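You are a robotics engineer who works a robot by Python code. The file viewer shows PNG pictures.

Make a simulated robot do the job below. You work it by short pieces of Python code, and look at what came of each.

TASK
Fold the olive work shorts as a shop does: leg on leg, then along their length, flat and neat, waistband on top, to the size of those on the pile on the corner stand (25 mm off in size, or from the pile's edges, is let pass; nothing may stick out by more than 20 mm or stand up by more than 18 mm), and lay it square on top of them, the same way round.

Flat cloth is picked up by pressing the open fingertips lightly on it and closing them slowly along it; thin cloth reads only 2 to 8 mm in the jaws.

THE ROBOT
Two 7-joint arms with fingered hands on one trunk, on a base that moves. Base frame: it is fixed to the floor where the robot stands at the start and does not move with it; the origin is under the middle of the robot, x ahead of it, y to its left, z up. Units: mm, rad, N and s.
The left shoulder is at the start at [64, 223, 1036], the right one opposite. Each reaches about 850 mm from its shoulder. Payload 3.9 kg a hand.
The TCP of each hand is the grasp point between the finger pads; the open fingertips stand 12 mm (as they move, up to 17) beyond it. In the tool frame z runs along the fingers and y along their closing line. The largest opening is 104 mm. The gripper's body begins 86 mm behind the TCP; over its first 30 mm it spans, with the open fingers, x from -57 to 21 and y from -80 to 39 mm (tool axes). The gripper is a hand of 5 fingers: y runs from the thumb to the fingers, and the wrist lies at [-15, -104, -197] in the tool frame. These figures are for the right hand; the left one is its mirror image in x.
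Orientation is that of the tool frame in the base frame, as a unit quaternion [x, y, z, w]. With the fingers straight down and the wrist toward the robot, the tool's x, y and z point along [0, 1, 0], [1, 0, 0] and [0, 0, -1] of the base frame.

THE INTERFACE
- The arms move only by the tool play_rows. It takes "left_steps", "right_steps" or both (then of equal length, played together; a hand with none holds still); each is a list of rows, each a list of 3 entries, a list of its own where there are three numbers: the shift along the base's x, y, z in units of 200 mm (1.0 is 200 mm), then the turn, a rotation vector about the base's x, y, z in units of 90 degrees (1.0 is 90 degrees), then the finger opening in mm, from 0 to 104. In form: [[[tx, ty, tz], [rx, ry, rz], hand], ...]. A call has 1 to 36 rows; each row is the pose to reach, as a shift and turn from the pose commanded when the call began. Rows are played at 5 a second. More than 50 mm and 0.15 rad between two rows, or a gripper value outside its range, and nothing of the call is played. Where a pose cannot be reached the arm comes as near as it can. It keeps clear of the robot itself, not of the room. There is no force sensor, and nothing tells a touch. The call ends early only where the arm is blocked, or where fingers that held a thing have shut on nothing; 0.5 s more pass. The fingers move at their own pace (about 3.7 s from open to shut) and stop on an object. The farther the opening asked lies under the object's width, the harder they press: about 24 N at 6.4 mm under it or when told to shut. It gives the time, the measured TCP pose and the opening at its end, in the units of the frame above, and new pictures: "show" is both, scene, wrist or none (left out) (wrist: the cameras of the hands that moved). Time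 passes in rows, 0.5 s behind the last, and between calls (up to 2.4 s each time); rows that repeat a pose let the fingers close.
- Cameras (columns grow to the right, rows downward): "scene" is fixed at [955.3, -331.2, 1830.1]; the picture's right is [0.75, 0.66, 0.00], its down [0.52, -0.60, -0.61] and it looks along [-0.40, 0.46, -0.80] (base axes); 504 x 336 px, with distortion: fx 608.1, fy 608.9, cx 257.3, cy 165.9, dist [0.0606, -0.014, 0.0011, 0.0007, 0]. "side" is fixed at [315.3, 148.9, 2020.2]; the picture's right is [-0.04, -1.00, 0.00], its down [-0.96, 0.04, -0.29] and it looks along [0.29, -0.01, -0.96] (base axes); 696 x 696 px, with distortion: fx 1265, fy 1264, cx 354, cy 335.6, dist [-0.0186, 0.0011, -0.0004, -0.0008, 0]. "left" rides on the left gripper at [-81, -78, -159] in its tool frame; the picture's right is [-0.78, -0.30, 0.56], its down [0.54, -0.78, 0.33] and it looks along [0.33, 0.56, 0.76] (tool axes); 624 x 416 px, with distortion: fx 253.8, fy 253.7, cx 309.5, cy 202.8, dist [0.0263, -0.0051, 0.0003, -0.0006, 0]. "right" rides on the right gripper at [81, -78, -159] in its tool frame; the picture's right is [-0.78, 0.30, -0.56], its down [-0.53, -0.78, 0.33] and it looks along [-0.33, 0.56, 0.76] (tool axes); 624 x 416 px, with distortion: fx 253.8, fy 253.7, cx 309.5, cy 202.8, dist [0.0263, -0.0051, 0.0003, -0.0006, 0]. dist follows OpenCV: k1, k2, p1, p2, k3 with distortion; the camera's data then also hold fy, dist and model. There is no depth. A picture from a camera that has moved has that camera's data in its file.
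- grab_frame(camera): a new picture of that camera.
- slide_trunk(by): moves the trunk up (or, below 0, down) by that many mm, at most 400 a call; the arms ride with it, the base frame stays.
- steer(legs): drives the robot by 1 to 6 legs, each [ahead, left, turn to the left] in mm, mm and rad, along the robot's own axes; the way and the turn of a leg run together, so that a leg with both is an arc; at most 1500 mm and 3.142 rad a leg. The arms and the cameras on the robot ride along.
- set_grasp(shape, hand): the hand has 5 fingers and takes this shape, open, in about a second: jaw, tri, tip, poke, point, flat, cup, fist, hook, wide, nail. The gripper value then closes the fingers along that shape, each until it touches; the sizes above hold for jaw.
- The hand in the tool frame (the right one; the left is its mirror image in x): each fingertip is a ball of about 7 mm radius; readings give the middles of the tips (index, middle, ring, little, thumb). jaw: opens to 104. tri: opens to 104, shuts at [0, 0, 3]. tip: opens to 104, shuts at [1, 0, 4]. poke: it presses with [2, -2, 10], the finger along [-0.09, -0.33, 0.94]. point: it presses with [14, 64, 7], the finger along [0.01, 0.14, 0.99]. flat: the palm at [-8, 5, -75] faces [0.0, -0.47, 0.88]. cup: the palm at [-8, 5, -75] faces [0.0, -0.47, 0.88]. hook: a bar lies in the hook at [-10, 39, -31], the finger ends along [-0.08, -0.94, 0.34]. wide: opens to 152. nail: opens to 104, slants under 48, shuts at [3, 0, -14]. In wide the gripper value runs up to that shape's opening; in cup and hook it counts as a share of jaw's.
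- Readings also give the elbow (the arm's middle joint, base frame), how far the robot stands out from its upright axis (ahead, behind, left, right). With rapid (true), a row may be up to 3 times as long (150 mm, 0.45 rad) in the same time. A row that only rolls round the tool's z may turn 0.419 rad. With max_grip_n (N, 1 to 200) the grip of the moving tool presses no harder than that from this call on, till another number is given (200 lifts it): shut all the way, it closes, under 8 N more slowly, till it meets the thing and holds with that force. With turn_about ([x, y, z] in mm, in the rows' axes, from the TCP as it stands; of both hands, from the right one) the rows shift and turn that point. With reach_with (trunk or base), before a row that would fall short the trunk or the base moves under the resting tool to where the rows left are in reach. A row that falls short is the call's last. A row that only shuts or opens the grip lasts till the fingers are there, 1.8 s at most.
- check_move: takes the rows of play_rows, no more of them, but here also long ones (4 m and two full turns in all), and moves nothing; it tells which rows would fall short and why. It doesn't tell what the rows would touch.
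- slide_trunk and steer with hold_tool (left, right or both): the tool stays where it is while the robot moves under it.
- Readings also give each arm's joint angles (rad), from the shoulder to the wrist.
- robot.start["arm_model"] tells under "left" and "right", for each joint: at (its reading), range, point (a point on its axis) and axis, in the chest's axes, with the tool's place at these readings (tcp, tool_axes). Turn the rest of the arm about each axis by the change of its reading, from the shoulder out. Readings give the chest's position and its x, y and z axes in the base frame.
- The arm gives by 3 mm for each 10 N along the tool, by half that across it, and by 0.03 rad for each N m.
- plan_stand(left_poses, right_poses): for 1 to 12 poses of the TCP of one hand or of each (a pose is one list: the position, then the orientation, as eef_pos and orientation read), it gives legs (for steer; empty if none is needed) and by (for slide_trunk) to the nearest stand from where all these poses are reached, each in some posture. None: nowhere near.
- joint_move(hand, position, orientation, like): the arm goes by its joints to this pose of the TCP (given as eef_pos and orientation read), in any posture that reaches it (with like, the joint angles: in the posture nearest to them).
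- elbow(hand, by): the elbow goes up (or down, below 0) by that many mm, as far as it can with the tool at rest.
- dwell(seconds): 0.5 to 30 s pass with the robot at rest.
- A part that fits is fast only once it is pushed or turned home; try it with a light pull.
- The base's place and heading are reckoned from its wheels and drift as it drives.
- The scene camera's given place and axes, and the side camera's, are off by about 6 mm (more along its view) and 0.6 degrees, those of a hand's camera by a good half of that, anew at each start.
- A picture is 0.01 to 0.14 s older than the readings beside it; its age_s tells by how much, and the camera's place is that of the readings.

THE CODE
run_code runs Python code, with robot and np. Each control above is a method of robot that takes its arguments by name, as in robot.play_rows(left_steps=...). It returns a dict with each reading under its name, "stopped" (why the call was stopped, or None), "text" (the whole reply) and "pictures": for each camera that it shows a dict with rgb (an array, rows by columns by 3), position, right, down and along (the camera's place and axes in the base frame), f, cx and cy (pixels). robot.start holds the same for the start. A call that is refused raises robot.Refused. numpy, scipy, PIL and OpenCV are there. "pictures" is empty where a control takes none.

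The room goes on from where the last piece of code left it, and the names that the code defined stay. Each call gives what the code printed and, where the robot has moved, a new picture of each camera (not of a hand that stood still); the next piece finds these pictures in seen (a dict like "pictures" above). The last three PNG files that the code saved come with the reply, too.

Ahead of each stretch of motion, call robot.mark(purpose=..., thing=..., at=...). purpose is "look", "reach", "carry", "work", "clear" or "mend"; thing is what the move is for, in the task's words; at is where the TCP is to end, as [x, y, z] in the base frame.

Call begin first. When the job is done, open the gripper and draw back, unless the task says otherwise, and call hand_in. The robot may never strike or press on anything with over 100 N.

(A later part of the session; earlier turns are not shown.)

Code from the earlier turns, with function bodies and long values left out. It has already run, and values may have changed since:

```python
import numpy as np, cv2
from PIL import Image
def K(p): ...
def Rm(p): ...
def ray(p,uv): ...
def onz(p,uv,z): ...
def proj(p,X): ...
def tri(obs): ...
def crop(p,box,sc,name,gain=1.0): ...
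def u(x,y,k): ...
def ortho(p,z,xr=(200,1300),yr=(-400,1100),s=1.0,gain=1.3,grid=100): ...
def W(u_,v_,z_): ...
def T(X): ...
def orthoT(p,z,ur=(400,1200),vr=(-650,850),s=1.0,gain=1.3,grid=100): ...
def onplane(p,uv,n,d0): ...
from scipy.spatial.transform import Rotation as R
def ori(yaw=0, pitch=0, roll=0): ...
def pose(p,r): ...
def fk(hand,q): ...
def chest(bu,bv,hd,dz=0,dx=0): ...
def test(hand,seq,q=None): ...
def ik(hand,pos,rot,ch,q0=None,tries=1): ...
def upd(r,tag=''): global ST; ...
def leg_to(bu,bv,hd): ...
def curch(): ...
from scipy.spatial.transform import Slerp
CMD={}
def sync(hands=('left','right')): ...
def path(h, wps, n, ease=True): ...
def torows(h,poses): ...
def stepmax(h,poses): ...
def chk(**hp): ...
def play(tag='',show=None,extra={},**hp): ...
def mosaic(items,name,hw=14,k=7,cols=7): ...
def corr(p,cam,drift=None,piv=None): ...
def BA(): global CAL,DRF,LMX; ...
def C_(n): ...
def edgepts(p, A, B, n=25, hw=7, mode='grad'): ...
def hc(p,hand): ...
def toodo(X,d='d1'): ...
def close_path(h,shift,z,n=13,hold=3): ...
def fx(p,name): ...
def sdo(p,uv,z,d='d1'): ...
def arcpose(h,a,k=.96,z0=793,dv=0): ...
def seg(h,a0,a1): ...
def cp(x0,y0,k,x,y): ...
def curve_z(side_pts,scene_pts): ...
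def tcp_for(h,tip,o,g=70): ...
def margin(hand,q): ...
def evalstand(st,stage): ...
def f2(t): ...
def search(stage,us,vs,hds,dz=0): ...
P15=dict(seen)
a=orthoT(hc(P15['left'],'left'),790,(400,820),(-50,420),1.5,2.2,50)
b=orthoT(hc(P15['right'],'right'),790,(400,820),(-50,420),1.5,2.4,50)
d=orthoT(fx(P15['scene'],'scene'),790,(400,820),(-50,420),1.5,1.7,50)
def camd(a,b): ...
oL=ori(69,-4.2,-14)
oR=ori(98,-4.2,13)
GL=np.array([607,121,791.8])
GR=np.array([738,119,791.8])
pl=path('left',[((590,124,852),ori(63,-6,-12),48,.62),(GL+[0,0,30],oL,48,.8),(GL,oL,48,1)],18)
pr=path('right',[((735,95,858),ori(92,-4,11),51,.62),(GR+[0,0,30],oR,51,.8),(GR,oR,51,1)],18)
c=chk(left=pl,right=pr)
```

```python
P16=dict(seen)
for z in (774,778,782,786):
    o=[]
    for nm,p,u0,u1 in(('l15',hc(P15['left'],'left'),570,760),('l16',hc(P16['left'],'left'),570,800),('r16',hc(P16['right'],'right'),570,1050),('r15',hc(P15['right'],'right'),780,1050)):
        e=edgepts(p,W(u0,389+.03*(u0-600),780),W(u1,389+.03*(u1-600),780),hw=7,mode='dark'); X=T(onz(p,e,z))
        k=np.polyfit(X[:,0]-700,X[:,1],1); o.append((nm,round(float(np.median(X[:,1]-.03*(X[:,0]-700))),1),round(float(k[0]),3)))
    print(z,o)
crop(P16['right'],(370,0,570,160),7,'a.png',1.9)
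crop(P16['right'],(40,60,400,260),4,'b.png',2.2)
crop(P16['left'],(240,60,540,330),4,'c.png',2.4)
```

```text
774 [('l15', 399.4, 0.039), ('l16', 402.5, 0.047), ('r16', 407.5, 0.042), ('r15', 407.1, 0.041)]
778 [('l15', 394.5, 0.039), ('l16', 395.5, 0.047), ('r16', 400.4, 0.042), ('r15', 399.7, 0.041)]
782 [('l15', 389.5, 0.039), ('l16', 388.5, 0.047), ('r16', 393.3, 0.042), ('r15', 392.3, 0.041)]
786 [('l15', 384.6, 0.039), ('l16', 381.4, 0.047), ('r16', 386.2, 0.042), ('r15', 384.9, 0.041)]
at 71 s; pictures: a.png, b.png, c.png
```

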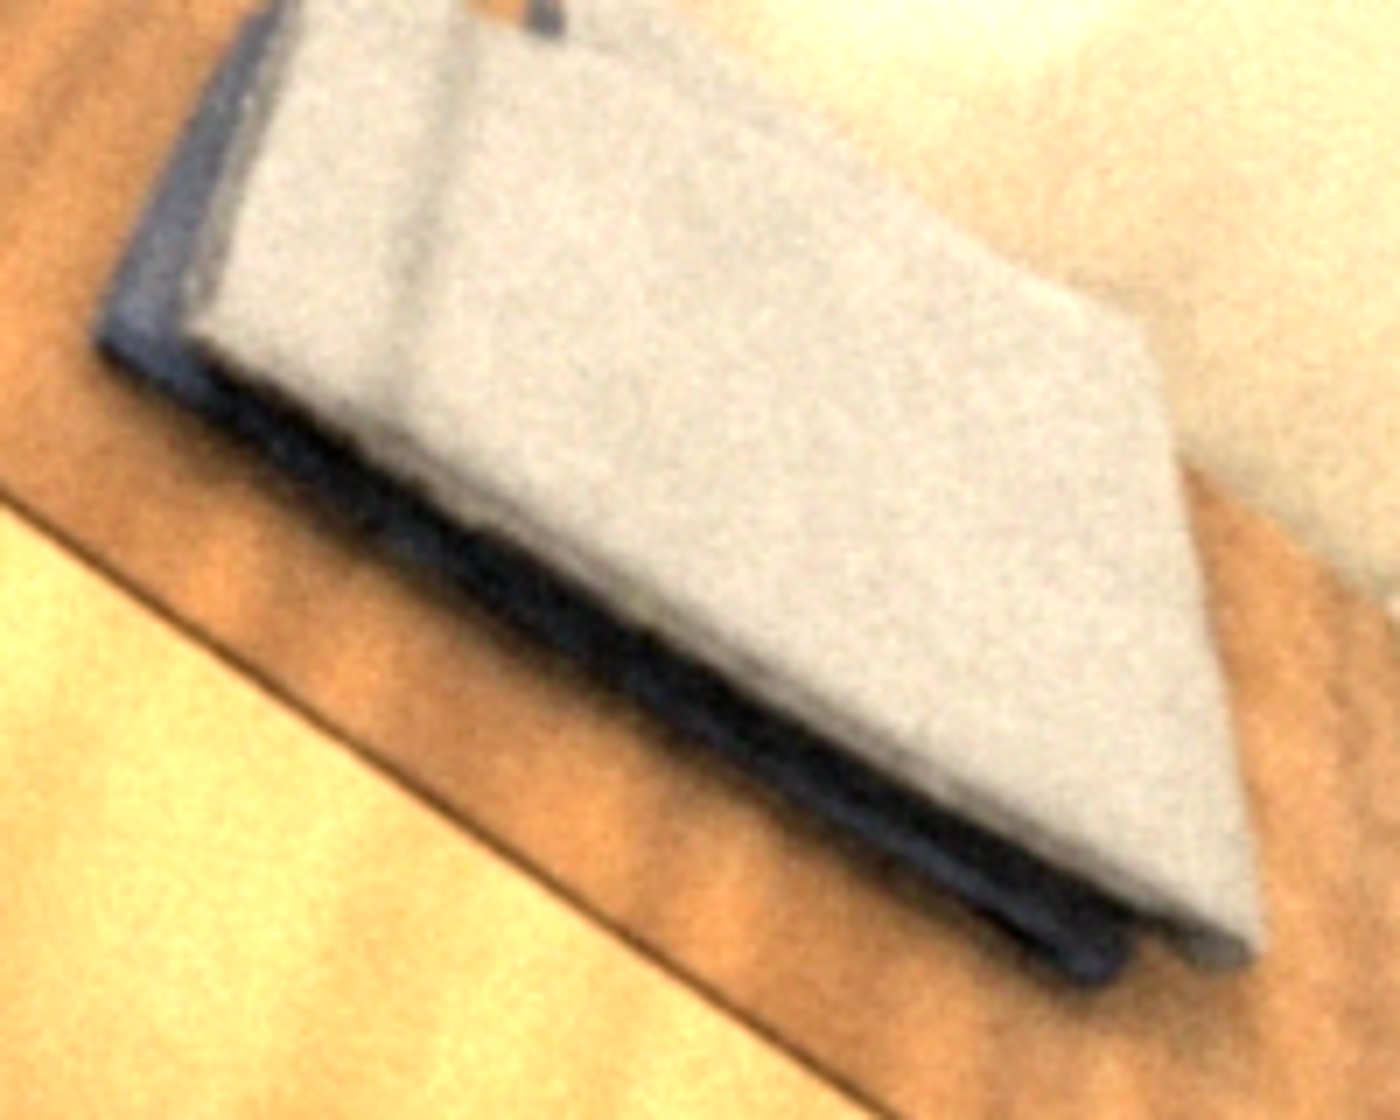

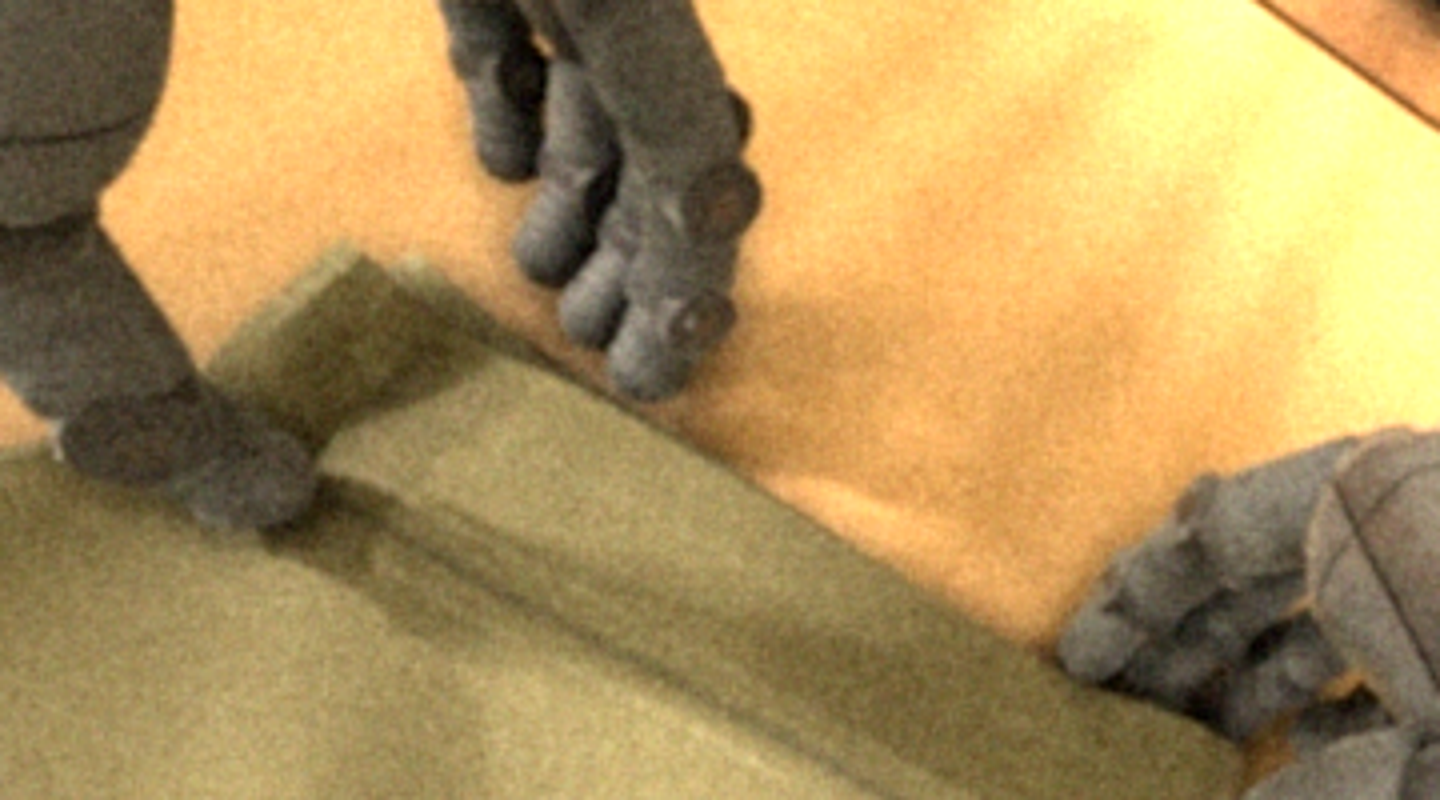

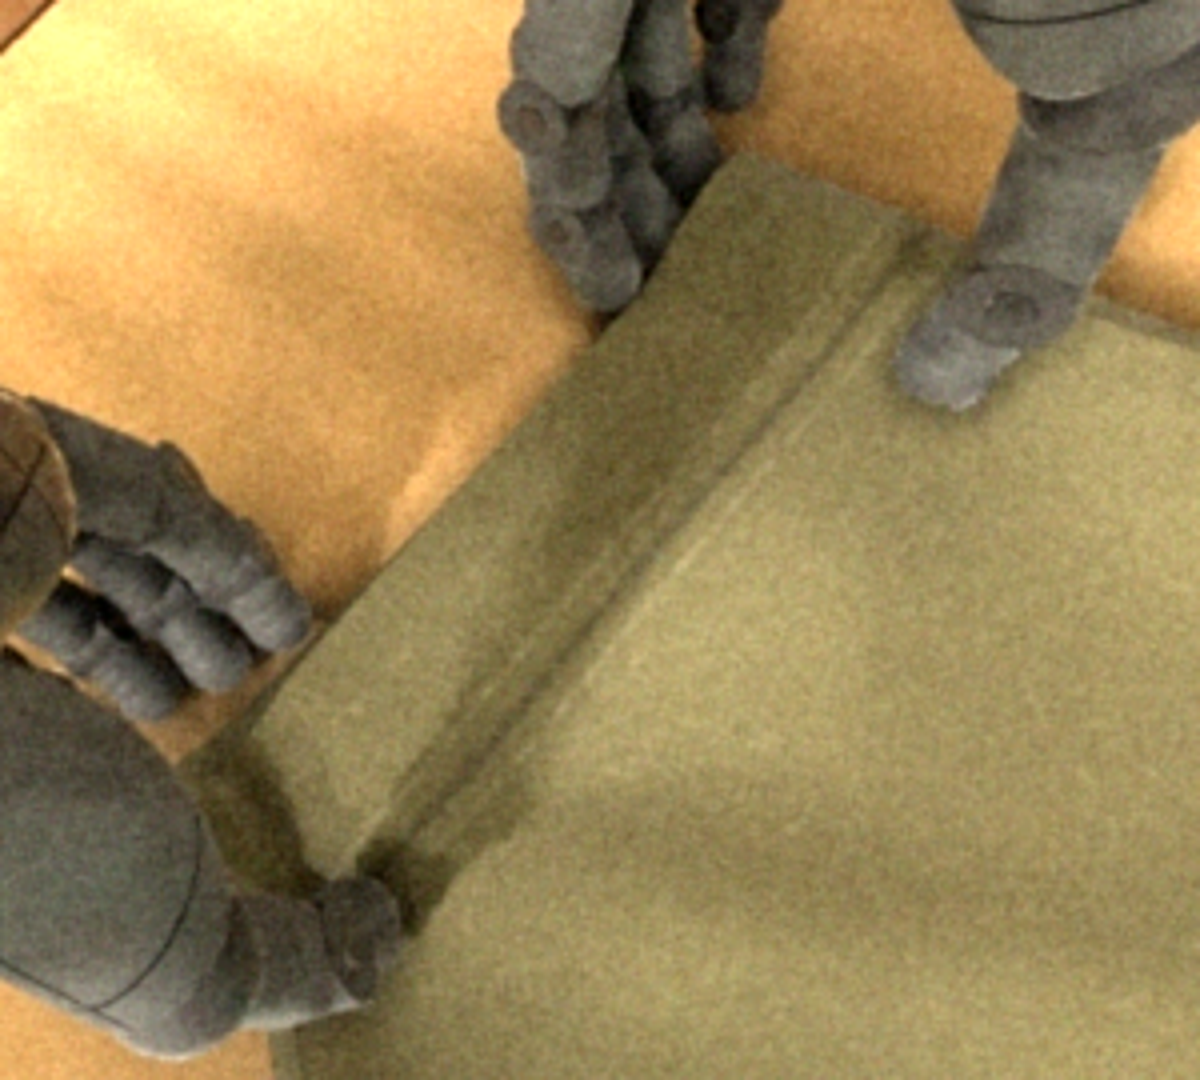

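```python
robot.mark(purpose='work',thing='pinch the waistband of the olive work shorts',at=W(740,100,794).round().tolist())
def close2(h,shift,z,o1,n=13,hold=3):
    c=CMD[h]; y=c['r'].apply([0,1,0]); y[2]=0; y/=np.linalg.norm(y); out=[]; sl=Slerp([0,1],R.concatenate([c['r'],o1]))
    for i in range(1,n+1):
        t=i/n; k=min(1,3*t); p=c['p']+y*shift*t; p[2]=c['p'][2]+(z-c['p'][2])*k
        out.append((p,sl(k),c['g']*(1-t)))
    return out+[out[-1]]*hold
r=play('close2',left=close2('left',-18,793,ori(69,-2.5,-14)),right=close2('right',-19,793,ori(98,-2.5,13)))
```

```text
close2 stopped: None t 74.6 base [ 222.61 -321.73] hd 43.5
   left [600.6  104.82 794.6 ] open 7.0 q [1.662, 0.471, -1.6, 1.806, 0.822, -1.463, 1.922] elbow [ 243.  184. 1006.]
   right [739.72 101.55 794.6 ] open 3.9 q [1.517, 0.229, -1.103, 0.777, 1.576, -1.232, -0.468] elbow [ 690. -266.  967.]
    left meas-cmd [0.05 0.62 1.6 ] rot 0.005 tips [[-5.8, 11.8, 4.3], [11.8, 9.7, 2.4], [28.2, 5.9, -0.2], [43.1, 7.4, -11.7], [-0.4, -0.6, 0.1]]
    right meas-cmd [-0.92  1.36  1.6 ] rot 0.005 tips [[5.8, 12.1, 3.9], [-10.9, 7.5, 1.5], [-27.0, 6.6, 0.0], [-42.8, 7.3, -11.1], [1.4, -0.5, 0.8]]
at 75 s; pictures: scene, right, left, side
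```

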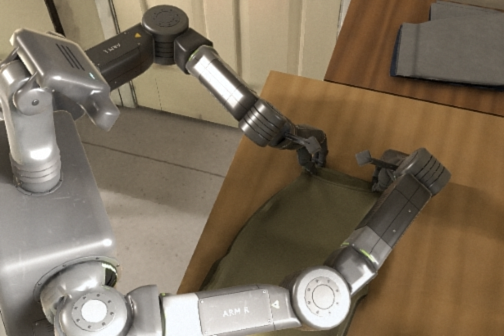

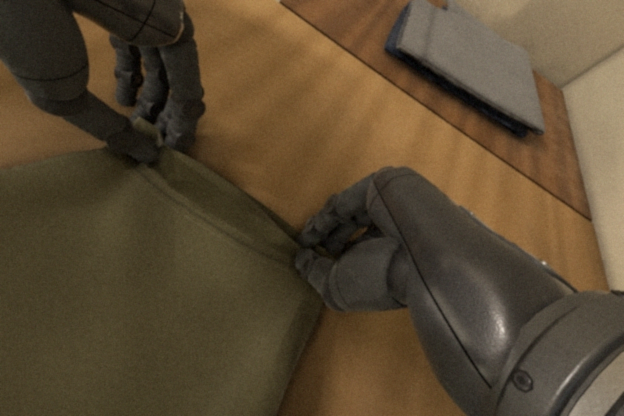

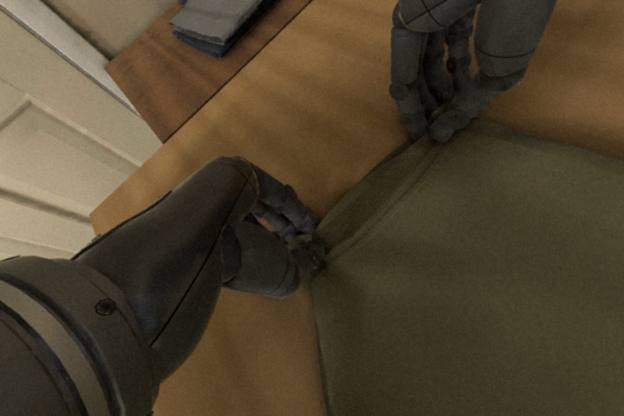

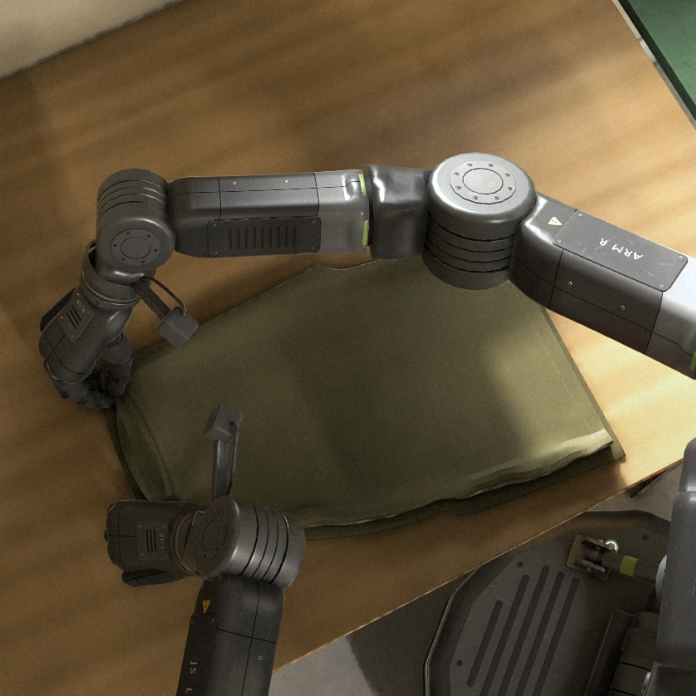

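```python
P17=dict(seen)
robot.mark(purpose='work',thing='fold the olive work shorts along their length, waistband on top',at=W(740,-385,820).round().tolist())
pl=path('left',[((601,98,815),ori(69,0,-14),0,.3),((603,38,888),ori(66,9,-13),0,1)],9)
pr=path('right',[((741,95,815),ori(98,0,13),0,.3),((742,35,888),ori(96,9,9),0,1)],9)
c=chk(left=pl,right=pr)
if 'every row is in reach' in c['text']: r=play('lift2a',left=pl,right=pr)
```

```text
{'left': (np.float64(18.6), 0.034), 'right': (np.float64(18.7), 0.036)}
every row is in reach
left fingertips at the last pose, as now bent (base frame): [[544.0, 288.0, 888.0], [527.0, 287.0, 884.0], [510.0, 283.0, 883.0], [493.0, 284.0, 891.0], [538.0, 275.0, 888.0]]
right fingertips at the last pose, as now bent (base frame): [[654.0, 337.0, 887.0], [671.0, 341.0, 886.0], [685.0, 348.0, 885.0], [701.0, 357.0, 894.0], [664.0, 327.0, 888.0]]
lift2a stopped: None t 77.7 base [ 222.61 -321.73] hd 43.5
   left [603.17  37.78 887.8 ] open 5.9 q [1.831, 0.319, -1.569, 1.97, 0.822, -1.738, 2.033] elbow [ 288.  161. 1059.]
   right [742.16  35.44 888.5 ] open 2.0 q [1.492, 0.597, -1.026, 1.374, 1.597, -1.147, -0.232] elbow [ 737. -377.  972.]
    left meas-cmd [ 0.17 -0.22 -0.2 ] rot 0.004 tips [[-5.4, 12.6, 3.4], [10.5, 8.8, 3.2], [26.8, 4.7, -0.6], [42.4, 6.8, -12.0], [-0.6, -1.9, -0.6]]
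    right meas-cmd [0.16 0.44 0.5 ] rot 0.004 tips [[6.8, 10.8, 5.2], [-11.3, 7.2, 3.4], [-27.5, 3.8, -0.3], [-42.9, 6.4, -12.2], [2.2, -3.0, 1.2]]
at 78 s; pictures: scene, right, left, side
```

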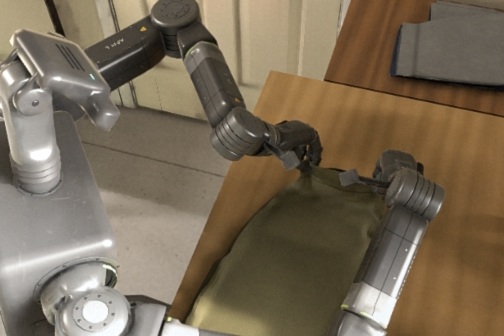

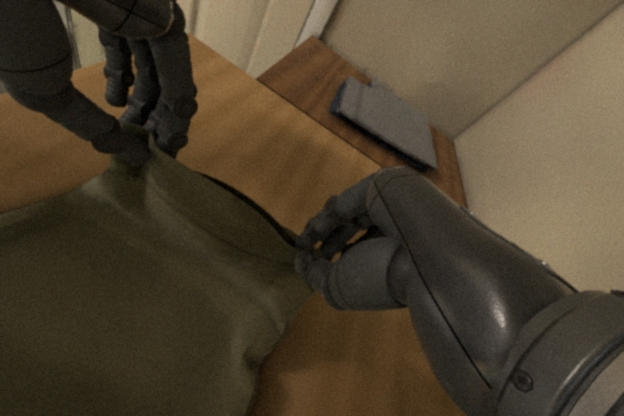

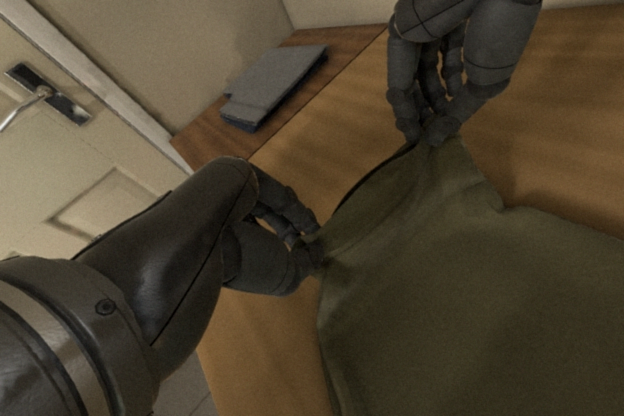

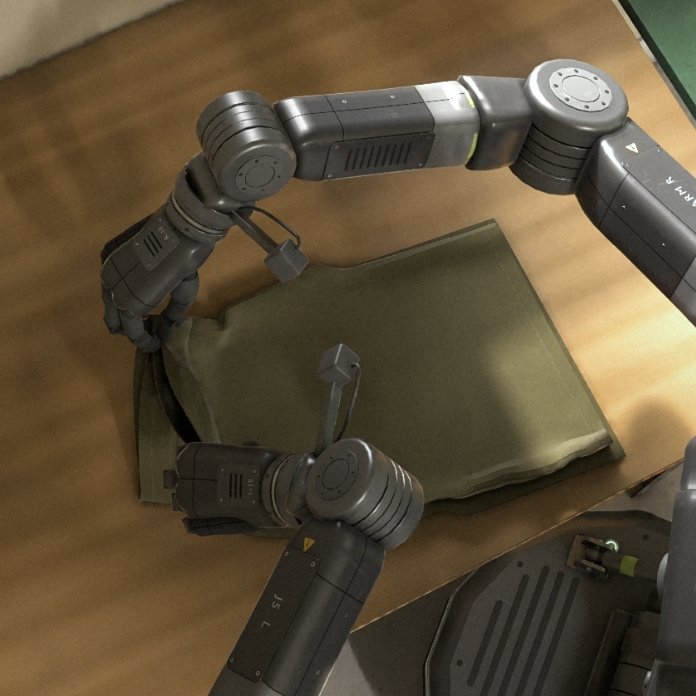

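```python
P18=dict(seen)
crop(P18['side'],(80,270,360,560),4,'a.png',2.4)
crop(P18['right'],(0,60,400,416),3,'b.png',2.6)
crop(P18['left'],(230,80,560,416),3,'c.png',2.6)
```

```text
at 78 s; pictures: a.png, b.png, c.png
```

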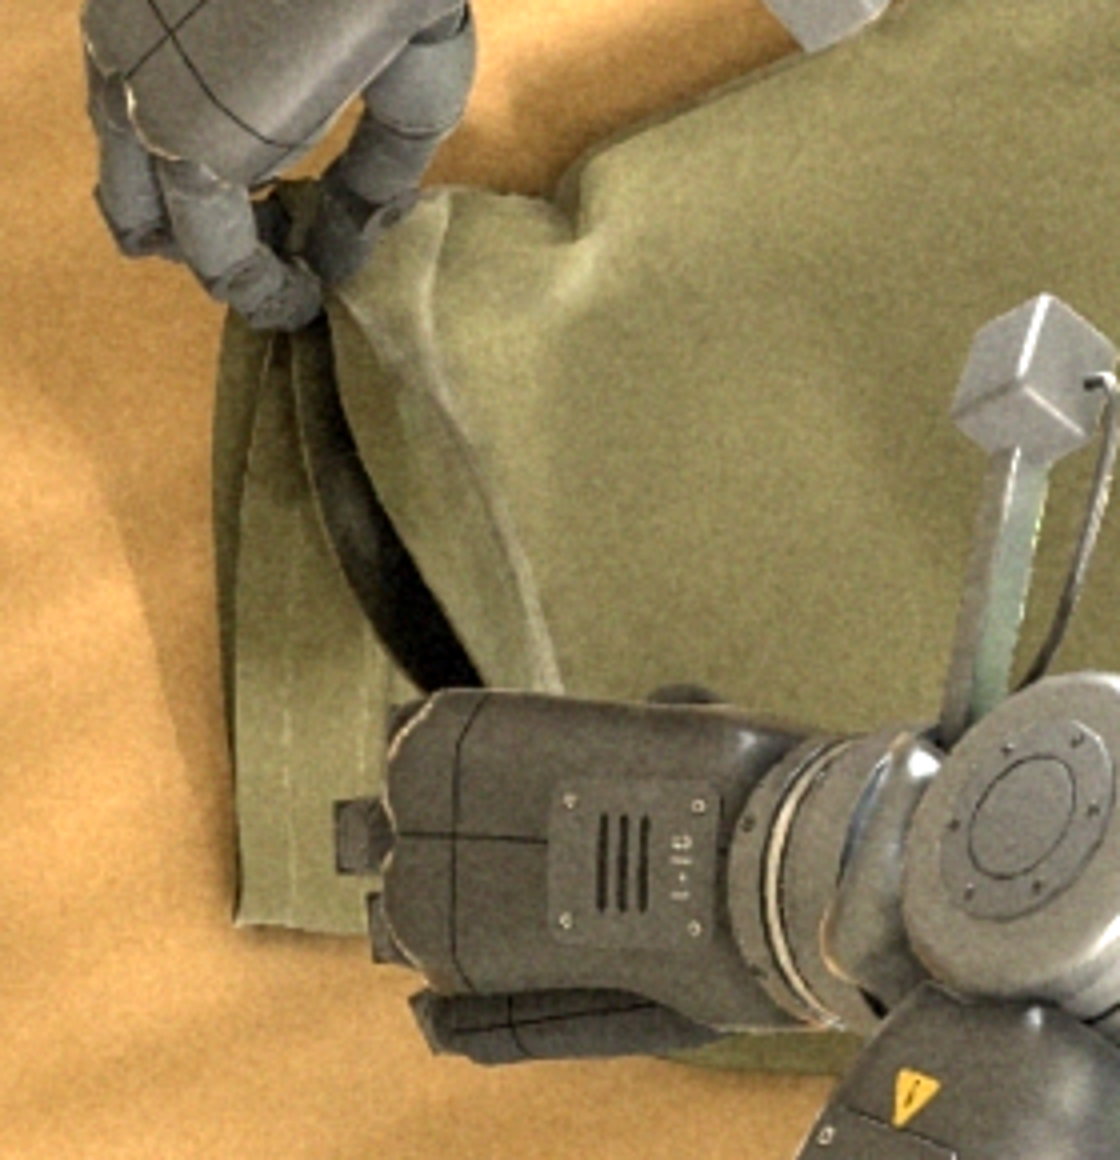

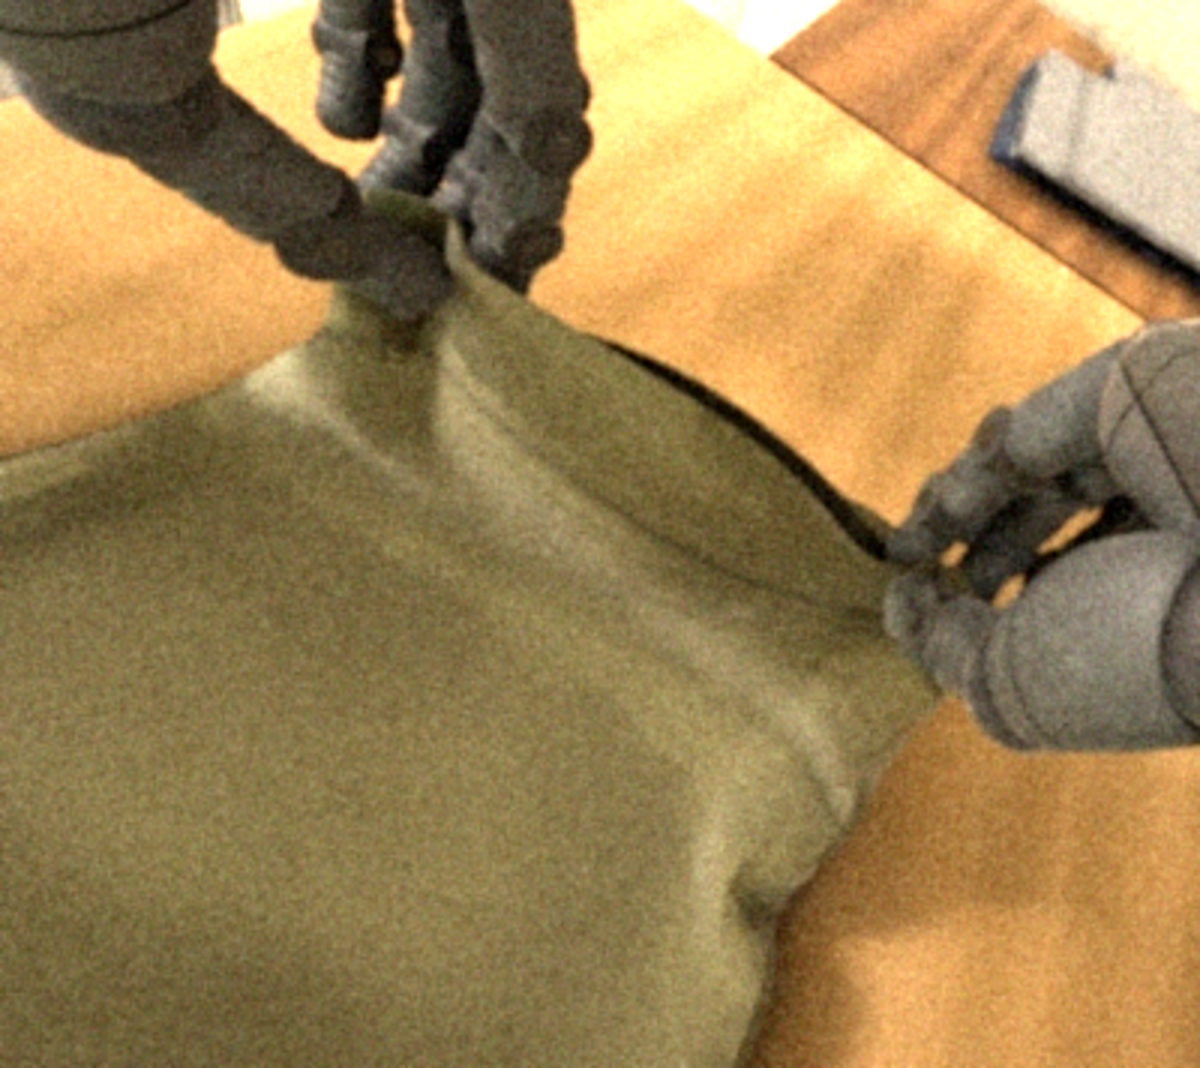

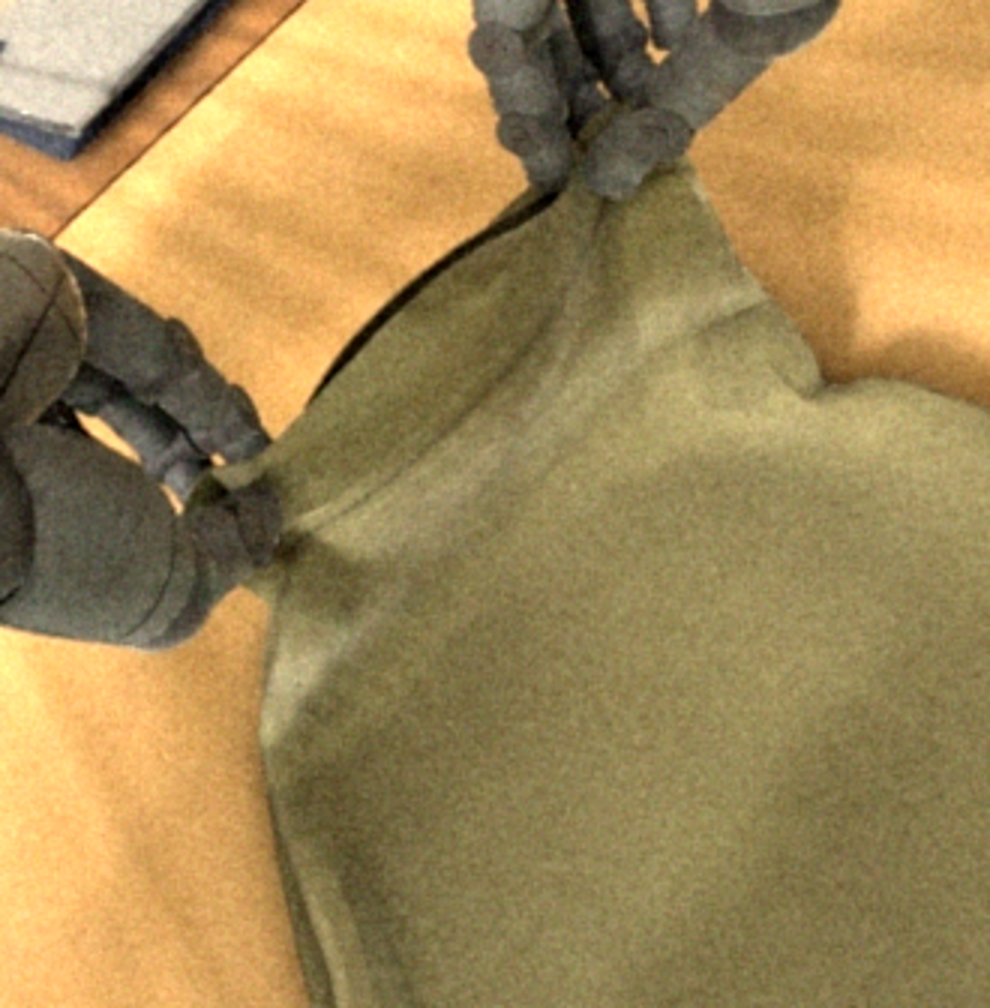

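```python
robot.mark(purpose='mend',thing='set the waistband of the olive work shorts down to take both layers',at=W(600,108,797).round().tolist())
pl=path('left',[((601,85,850),ori(68,3,-14),0,.5),((599,106,815),ori(69,0,-14),0,.8),((599,108,799),ori(69,-2,-14),0,1)],10)
pr=path('right',[((740,82,850),ori(97,3,12),0,.5),((739,104,815),ori(98,0,13),0,.8),((739,106,799),ori(98,-2,13),0,1)],10)
c=chk(left=pl,right=pr)
if 'every row is in reach' in c['text']: r=play('back2',left=pl,right=pr)
```

```text
{'left': (np.float64(18.3), 0.028), 'right': (np.float64(18.5), 0.03)}
every row is in reach
left fingertips at the last pose, as now bent (base frame): [[511.0, 351.0, 796.0], [495.0, 347.0, 793.0], [479.0, 342.0, 793.0], [461.0, 344.0, 800.0], [507.0, 337.0, 800.0]]
right fingertips at the last pose, as now bent (base frame): [[622.0, 398.0, 796.0], [639.0, 404.0, 794.0], [655.0, 410.0, 793.0], [669.0, 422.0, 801.0], [634.0, 390.0, 799.0]]
back2 stopped: None t 80.8 base [ 222.61 -321.73] hd 43.5
   left [598.49 108.25 799.  ] open 5.9 q [1.667, 0.483, -1.595, 1.82, 0.815, -1.471, 1.925] elbow [ 239.  186. 1007.]
   right [739.11 106.4  799.5 ] open 2.0 q [1.525, 0.222, -1.103, 0.77, 1.581, -1.227, -0.461] elbow [ 689. -263.  969.]
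    left meas-cmd [-0.51  0.25  0.  ] rot 0.005 tips [[-5.4, 12.6, 3.4], [10.5, 8.8, 3.2], [26.8, 4.7, -0.6], [42.4, 6.8, -12.0], [-0.6, -1.9, -0.6]]
    right meas-cmd [0.11 0.4  0.5 ] rot 0.003 tips [[6.8, 10.8, 5.2], [-11.3, 7.2, 3.4], [-27.5, 3.8, -0.3], [-42.9, 6.4, -12.2], [2.2, -3.0, 1.2]]
at 81 s; pictures: scene, right, left, side
```

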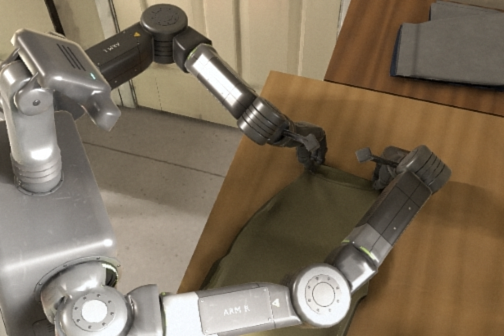

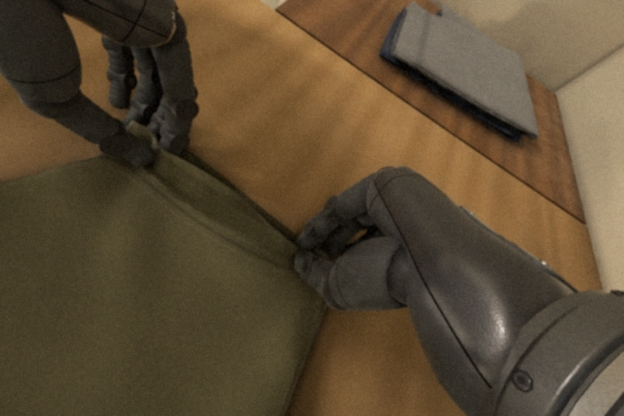

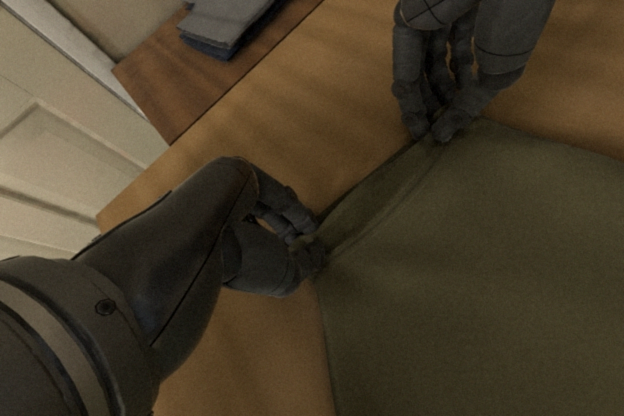

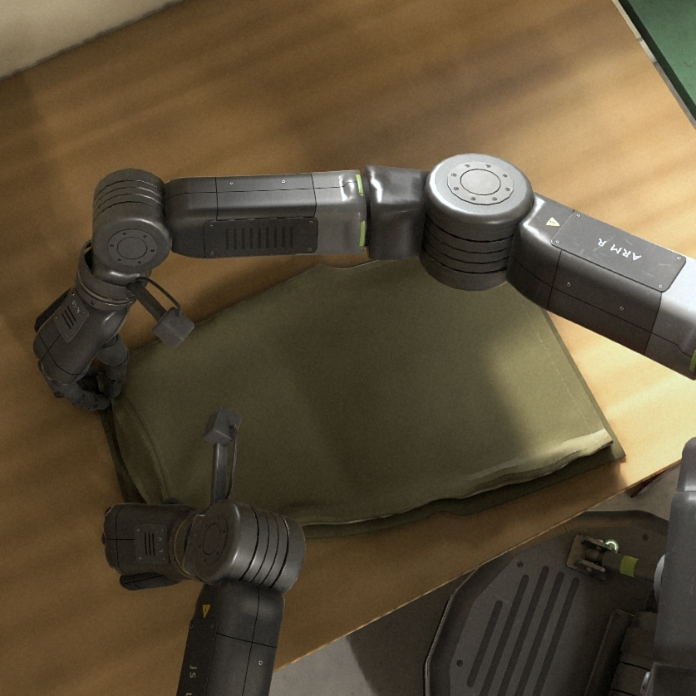

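```python
P19=dict(seen)
a=Image.fromarray(np.clip(P17['side']['rgb'][330:580,60:260]*2.4,0,255).astype(np.uint8)).resize((800,1000),Image.BICUBIC)
b=Image.fromarray(np.clip(P19['side']['rgb'][330:580,60:260]*2.4,0,255).astype(np.uint8)).resize((800,1000),Image.BICUBIC)
Image.fromarray(np.hstack([a,b])).save('a.png')
a=Image.fromarray(np.clip(P17['right']['rgb'][70:300,70:330]*2.4,0,255).astype(np.uint8)).resize((910,805),Image.BICUBIC)
b=Image.fromarray(np.clip(P19['right']['rgb'][70:300,70:330]*2.4,0,255).astype(np.uint8)).resize((910,805),Image.BICUBIC)
Image.fromarray(np.hstack([a,b])).save('b.png')
a=Image.fromarray(np.clip(P17['scene']['rgb'][120:220,270:400]*2.0,0,255).astype(np.uint8)).resize((910,700),Image.BICUBIC)
b=Image.fromarray(np.clip(P19['scene']['rgb'][120:220,270:400]*2.0,0,255).astype(np.uint8)).resize((910,700),Image.BICUBIC)
Image.fromarray(np.hstack([a,b])).save('c.png')
```

```text
at 81 s; pictures: a.png, b.png, c.png
```

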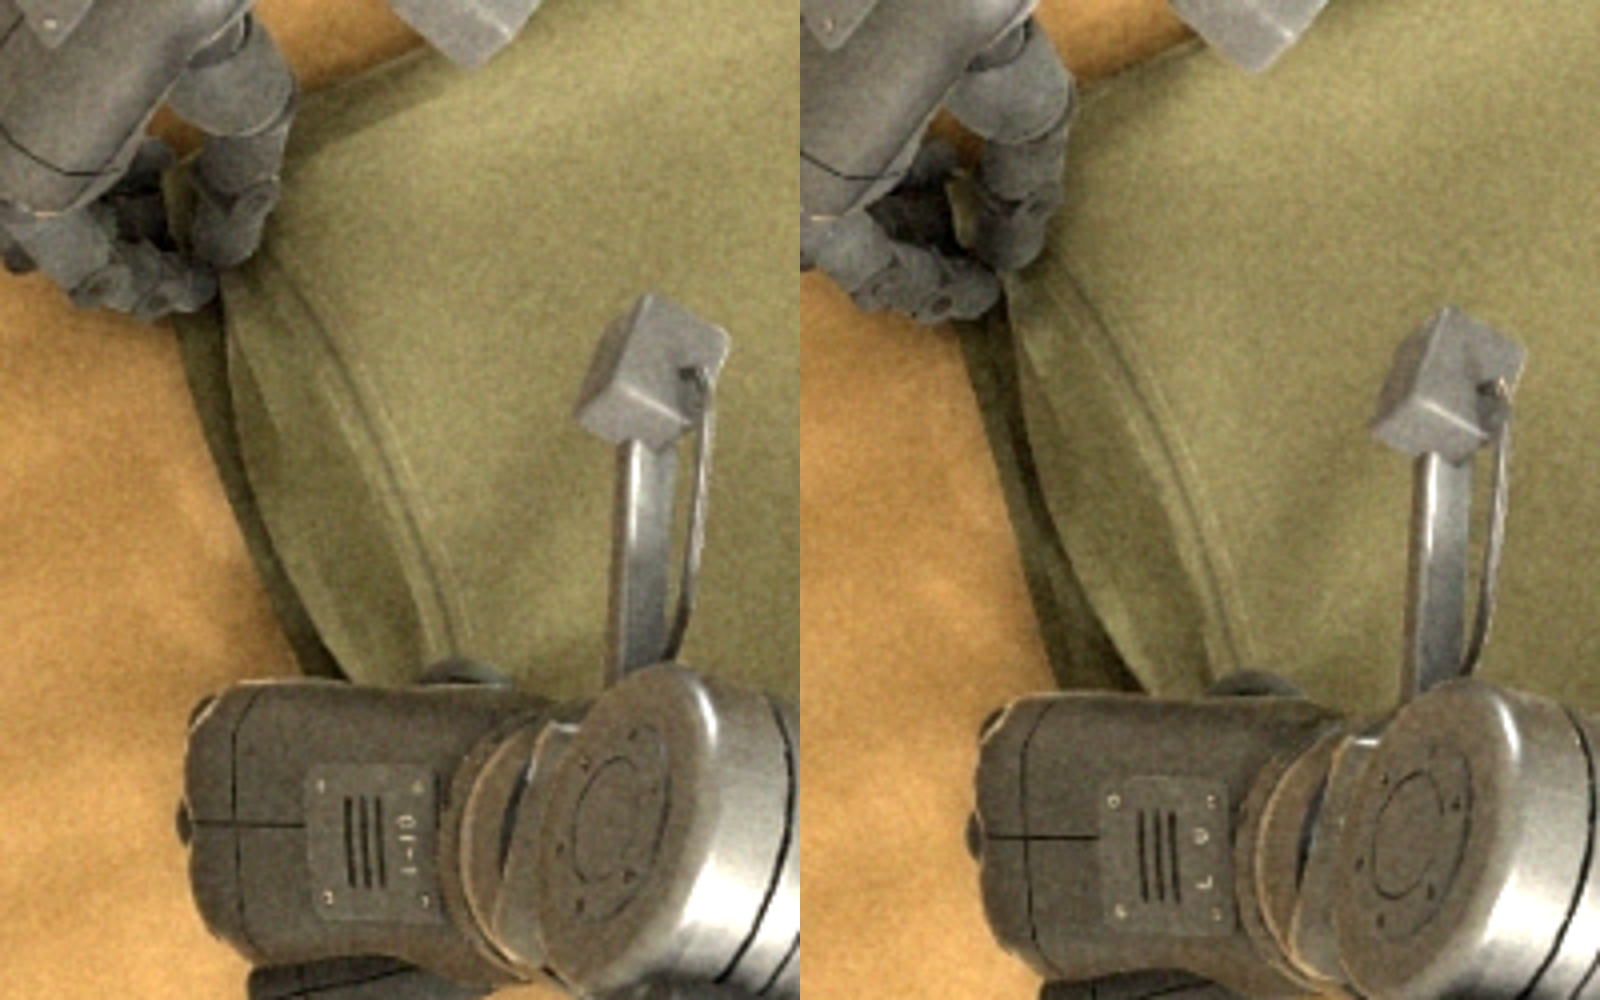

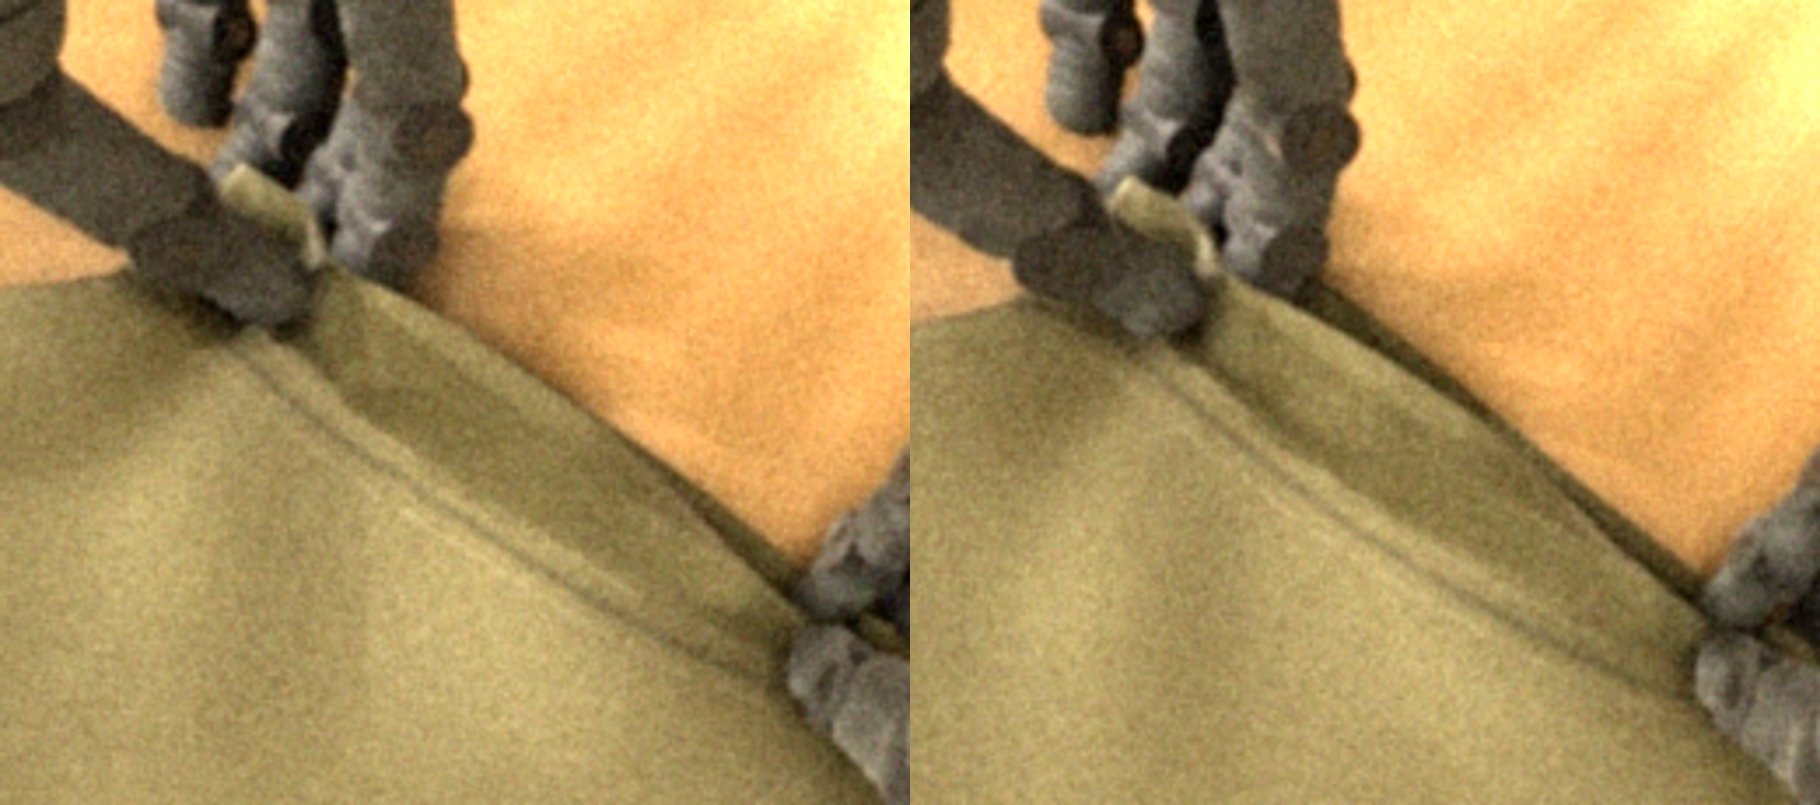

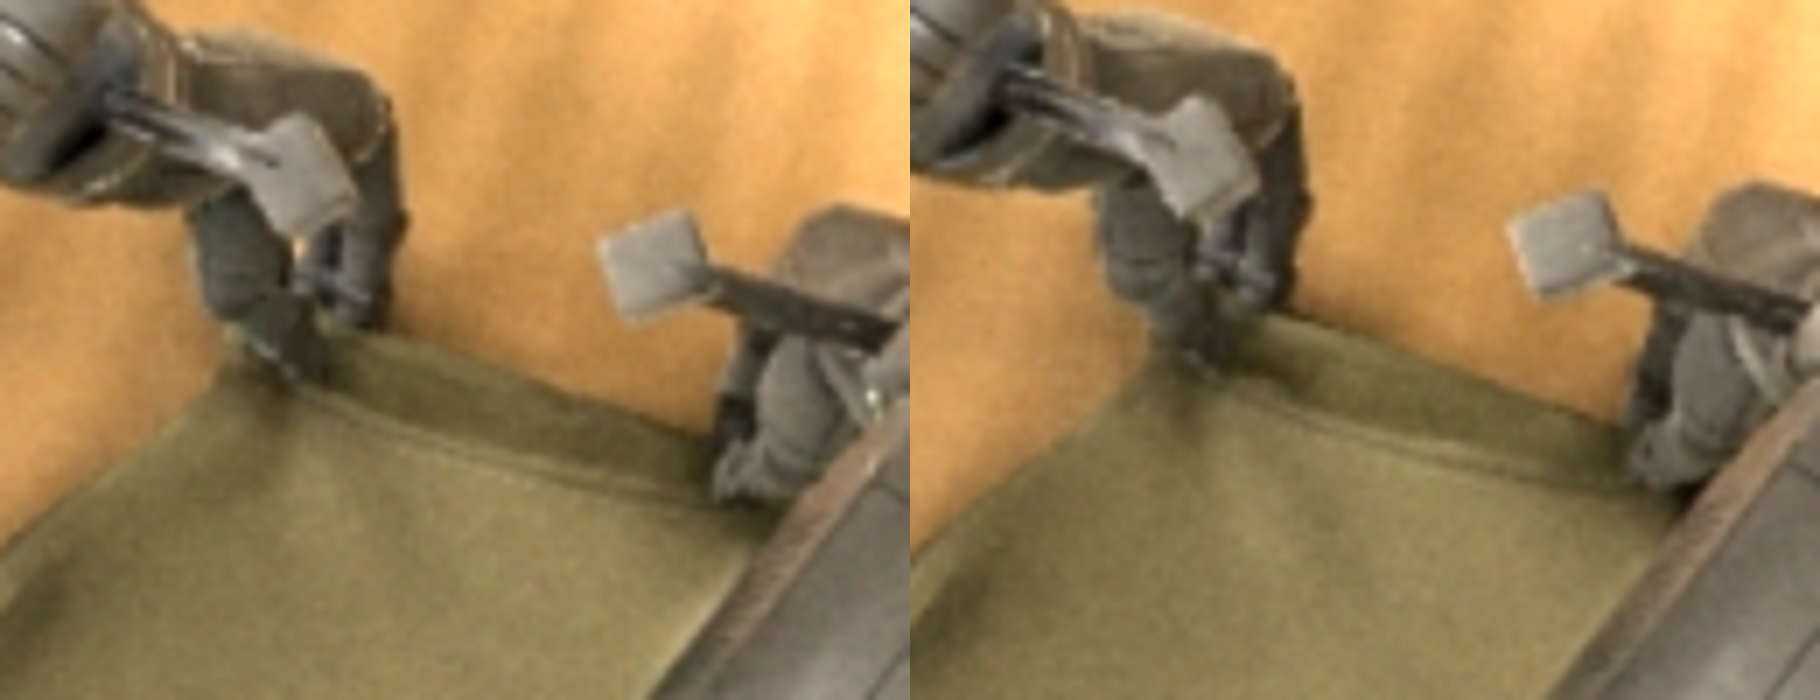

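```python
print(T(onz(fx(P19['side'],'side'),[cp(60,330,4,160,345),cp(60,330,4,215,550),cp(60,330,4,260,690)],784))+[-5,9,0])
print(T(onz(hc(P19['right'],'right'),[u(70*3.5+405,70*3.5+282,3.5),u(70*3.5+560,70*3.5+395,3.5)],784)))
oL=ori(70,0.5,-14); GL=np.array([607,124,791.5])
print(T(W(*GL)+oL.apply([[-6,33,3.8],[11.3,33,3.8],[27.3,34,.2],[0,-34,3]])).round(1).tolist())
```

```text
[[718.3  121.48 784.  ]
 [664.16 129.11 784.  ]
 [627.12 132.57 784.  ]]
[[611.02 131.68 784.  ]
 [654.79 129.   784.  ]]
[[624.6, 152.7, 789.6], [608.9, 158.5, 785.4], [593.8, 165.0, 785.0], [596.1, 91.8, 788.3]]
at 81 s; pictures: none, as the robot has not moved
```

```python
GL=np.array([608,114,791.5])
pl=path('left',[((601,110,804),ori(69,-1,-14),22,.3),((608,114,806),oL,50,.65),(GL,oL,50,1)],12,ease=False)
r=play('regr0',left=pl)
print(T(np.array(r['left_eef_pos'])+R.from_quat(r['left_orientation']).apply(r['left_fingertips'])))
```

```text
regr0 stopped: None t 83.5 base [ 222.61 -321.73] hd 43.5
   left [607.33 113.99 794.9 ] open 49.8 q [1.669, 0.459, -1.625, 1.791, 0.77, -1.463, 1.953] elbow [ 247.  182. 1007.]
   right [739.  105.9 799.8] open 2.0 q [1.525, 0.22, -1.103, 0.766, 1.581, -1.225, -0.464] elbow [ 689. -263.  970.]
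    left meas-cmd [-0.67 -0.01  3.4 ] rot 0.007 tips [[-5.8, 31.9, 3.6], [11.1, 32.1, 4.2], [28.7, 31.9, 0.8], [43.3, 34.2, -11.5], [-0.8, -32.5, 2.3]]
[[624.4  141.74 793.18]
 [609.25 147.54 788.41]
 [592.37 153.5  787.33]
 [576.98 161.48 795.64]
 [597.46  83.02 792.53]]
at 83 s; pictures: scene, left, side
```

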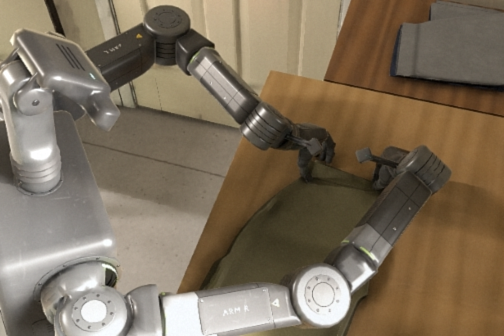

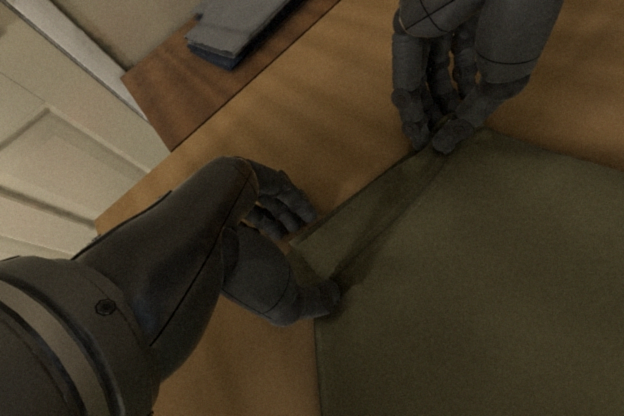

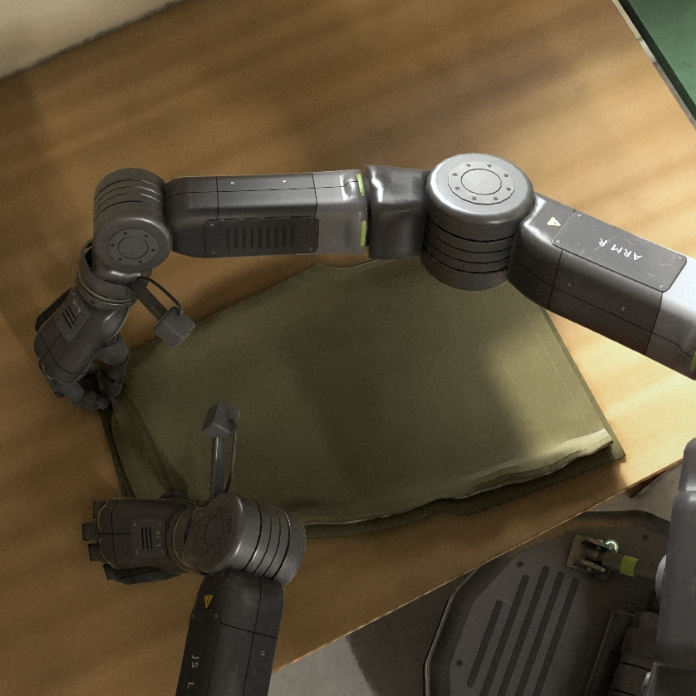

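```python
P20=dict(seen); P20['right']=robot.grab_frame(camera='right')['pictures']['right']
crop(P20['right'],(60,60,330,280),5,'a.png',2.4)
crop(P20['left'],(230,140,430,360),5,'b.png',2.8)
```

```text
at 83 s; pictures: a.png, b.png
```

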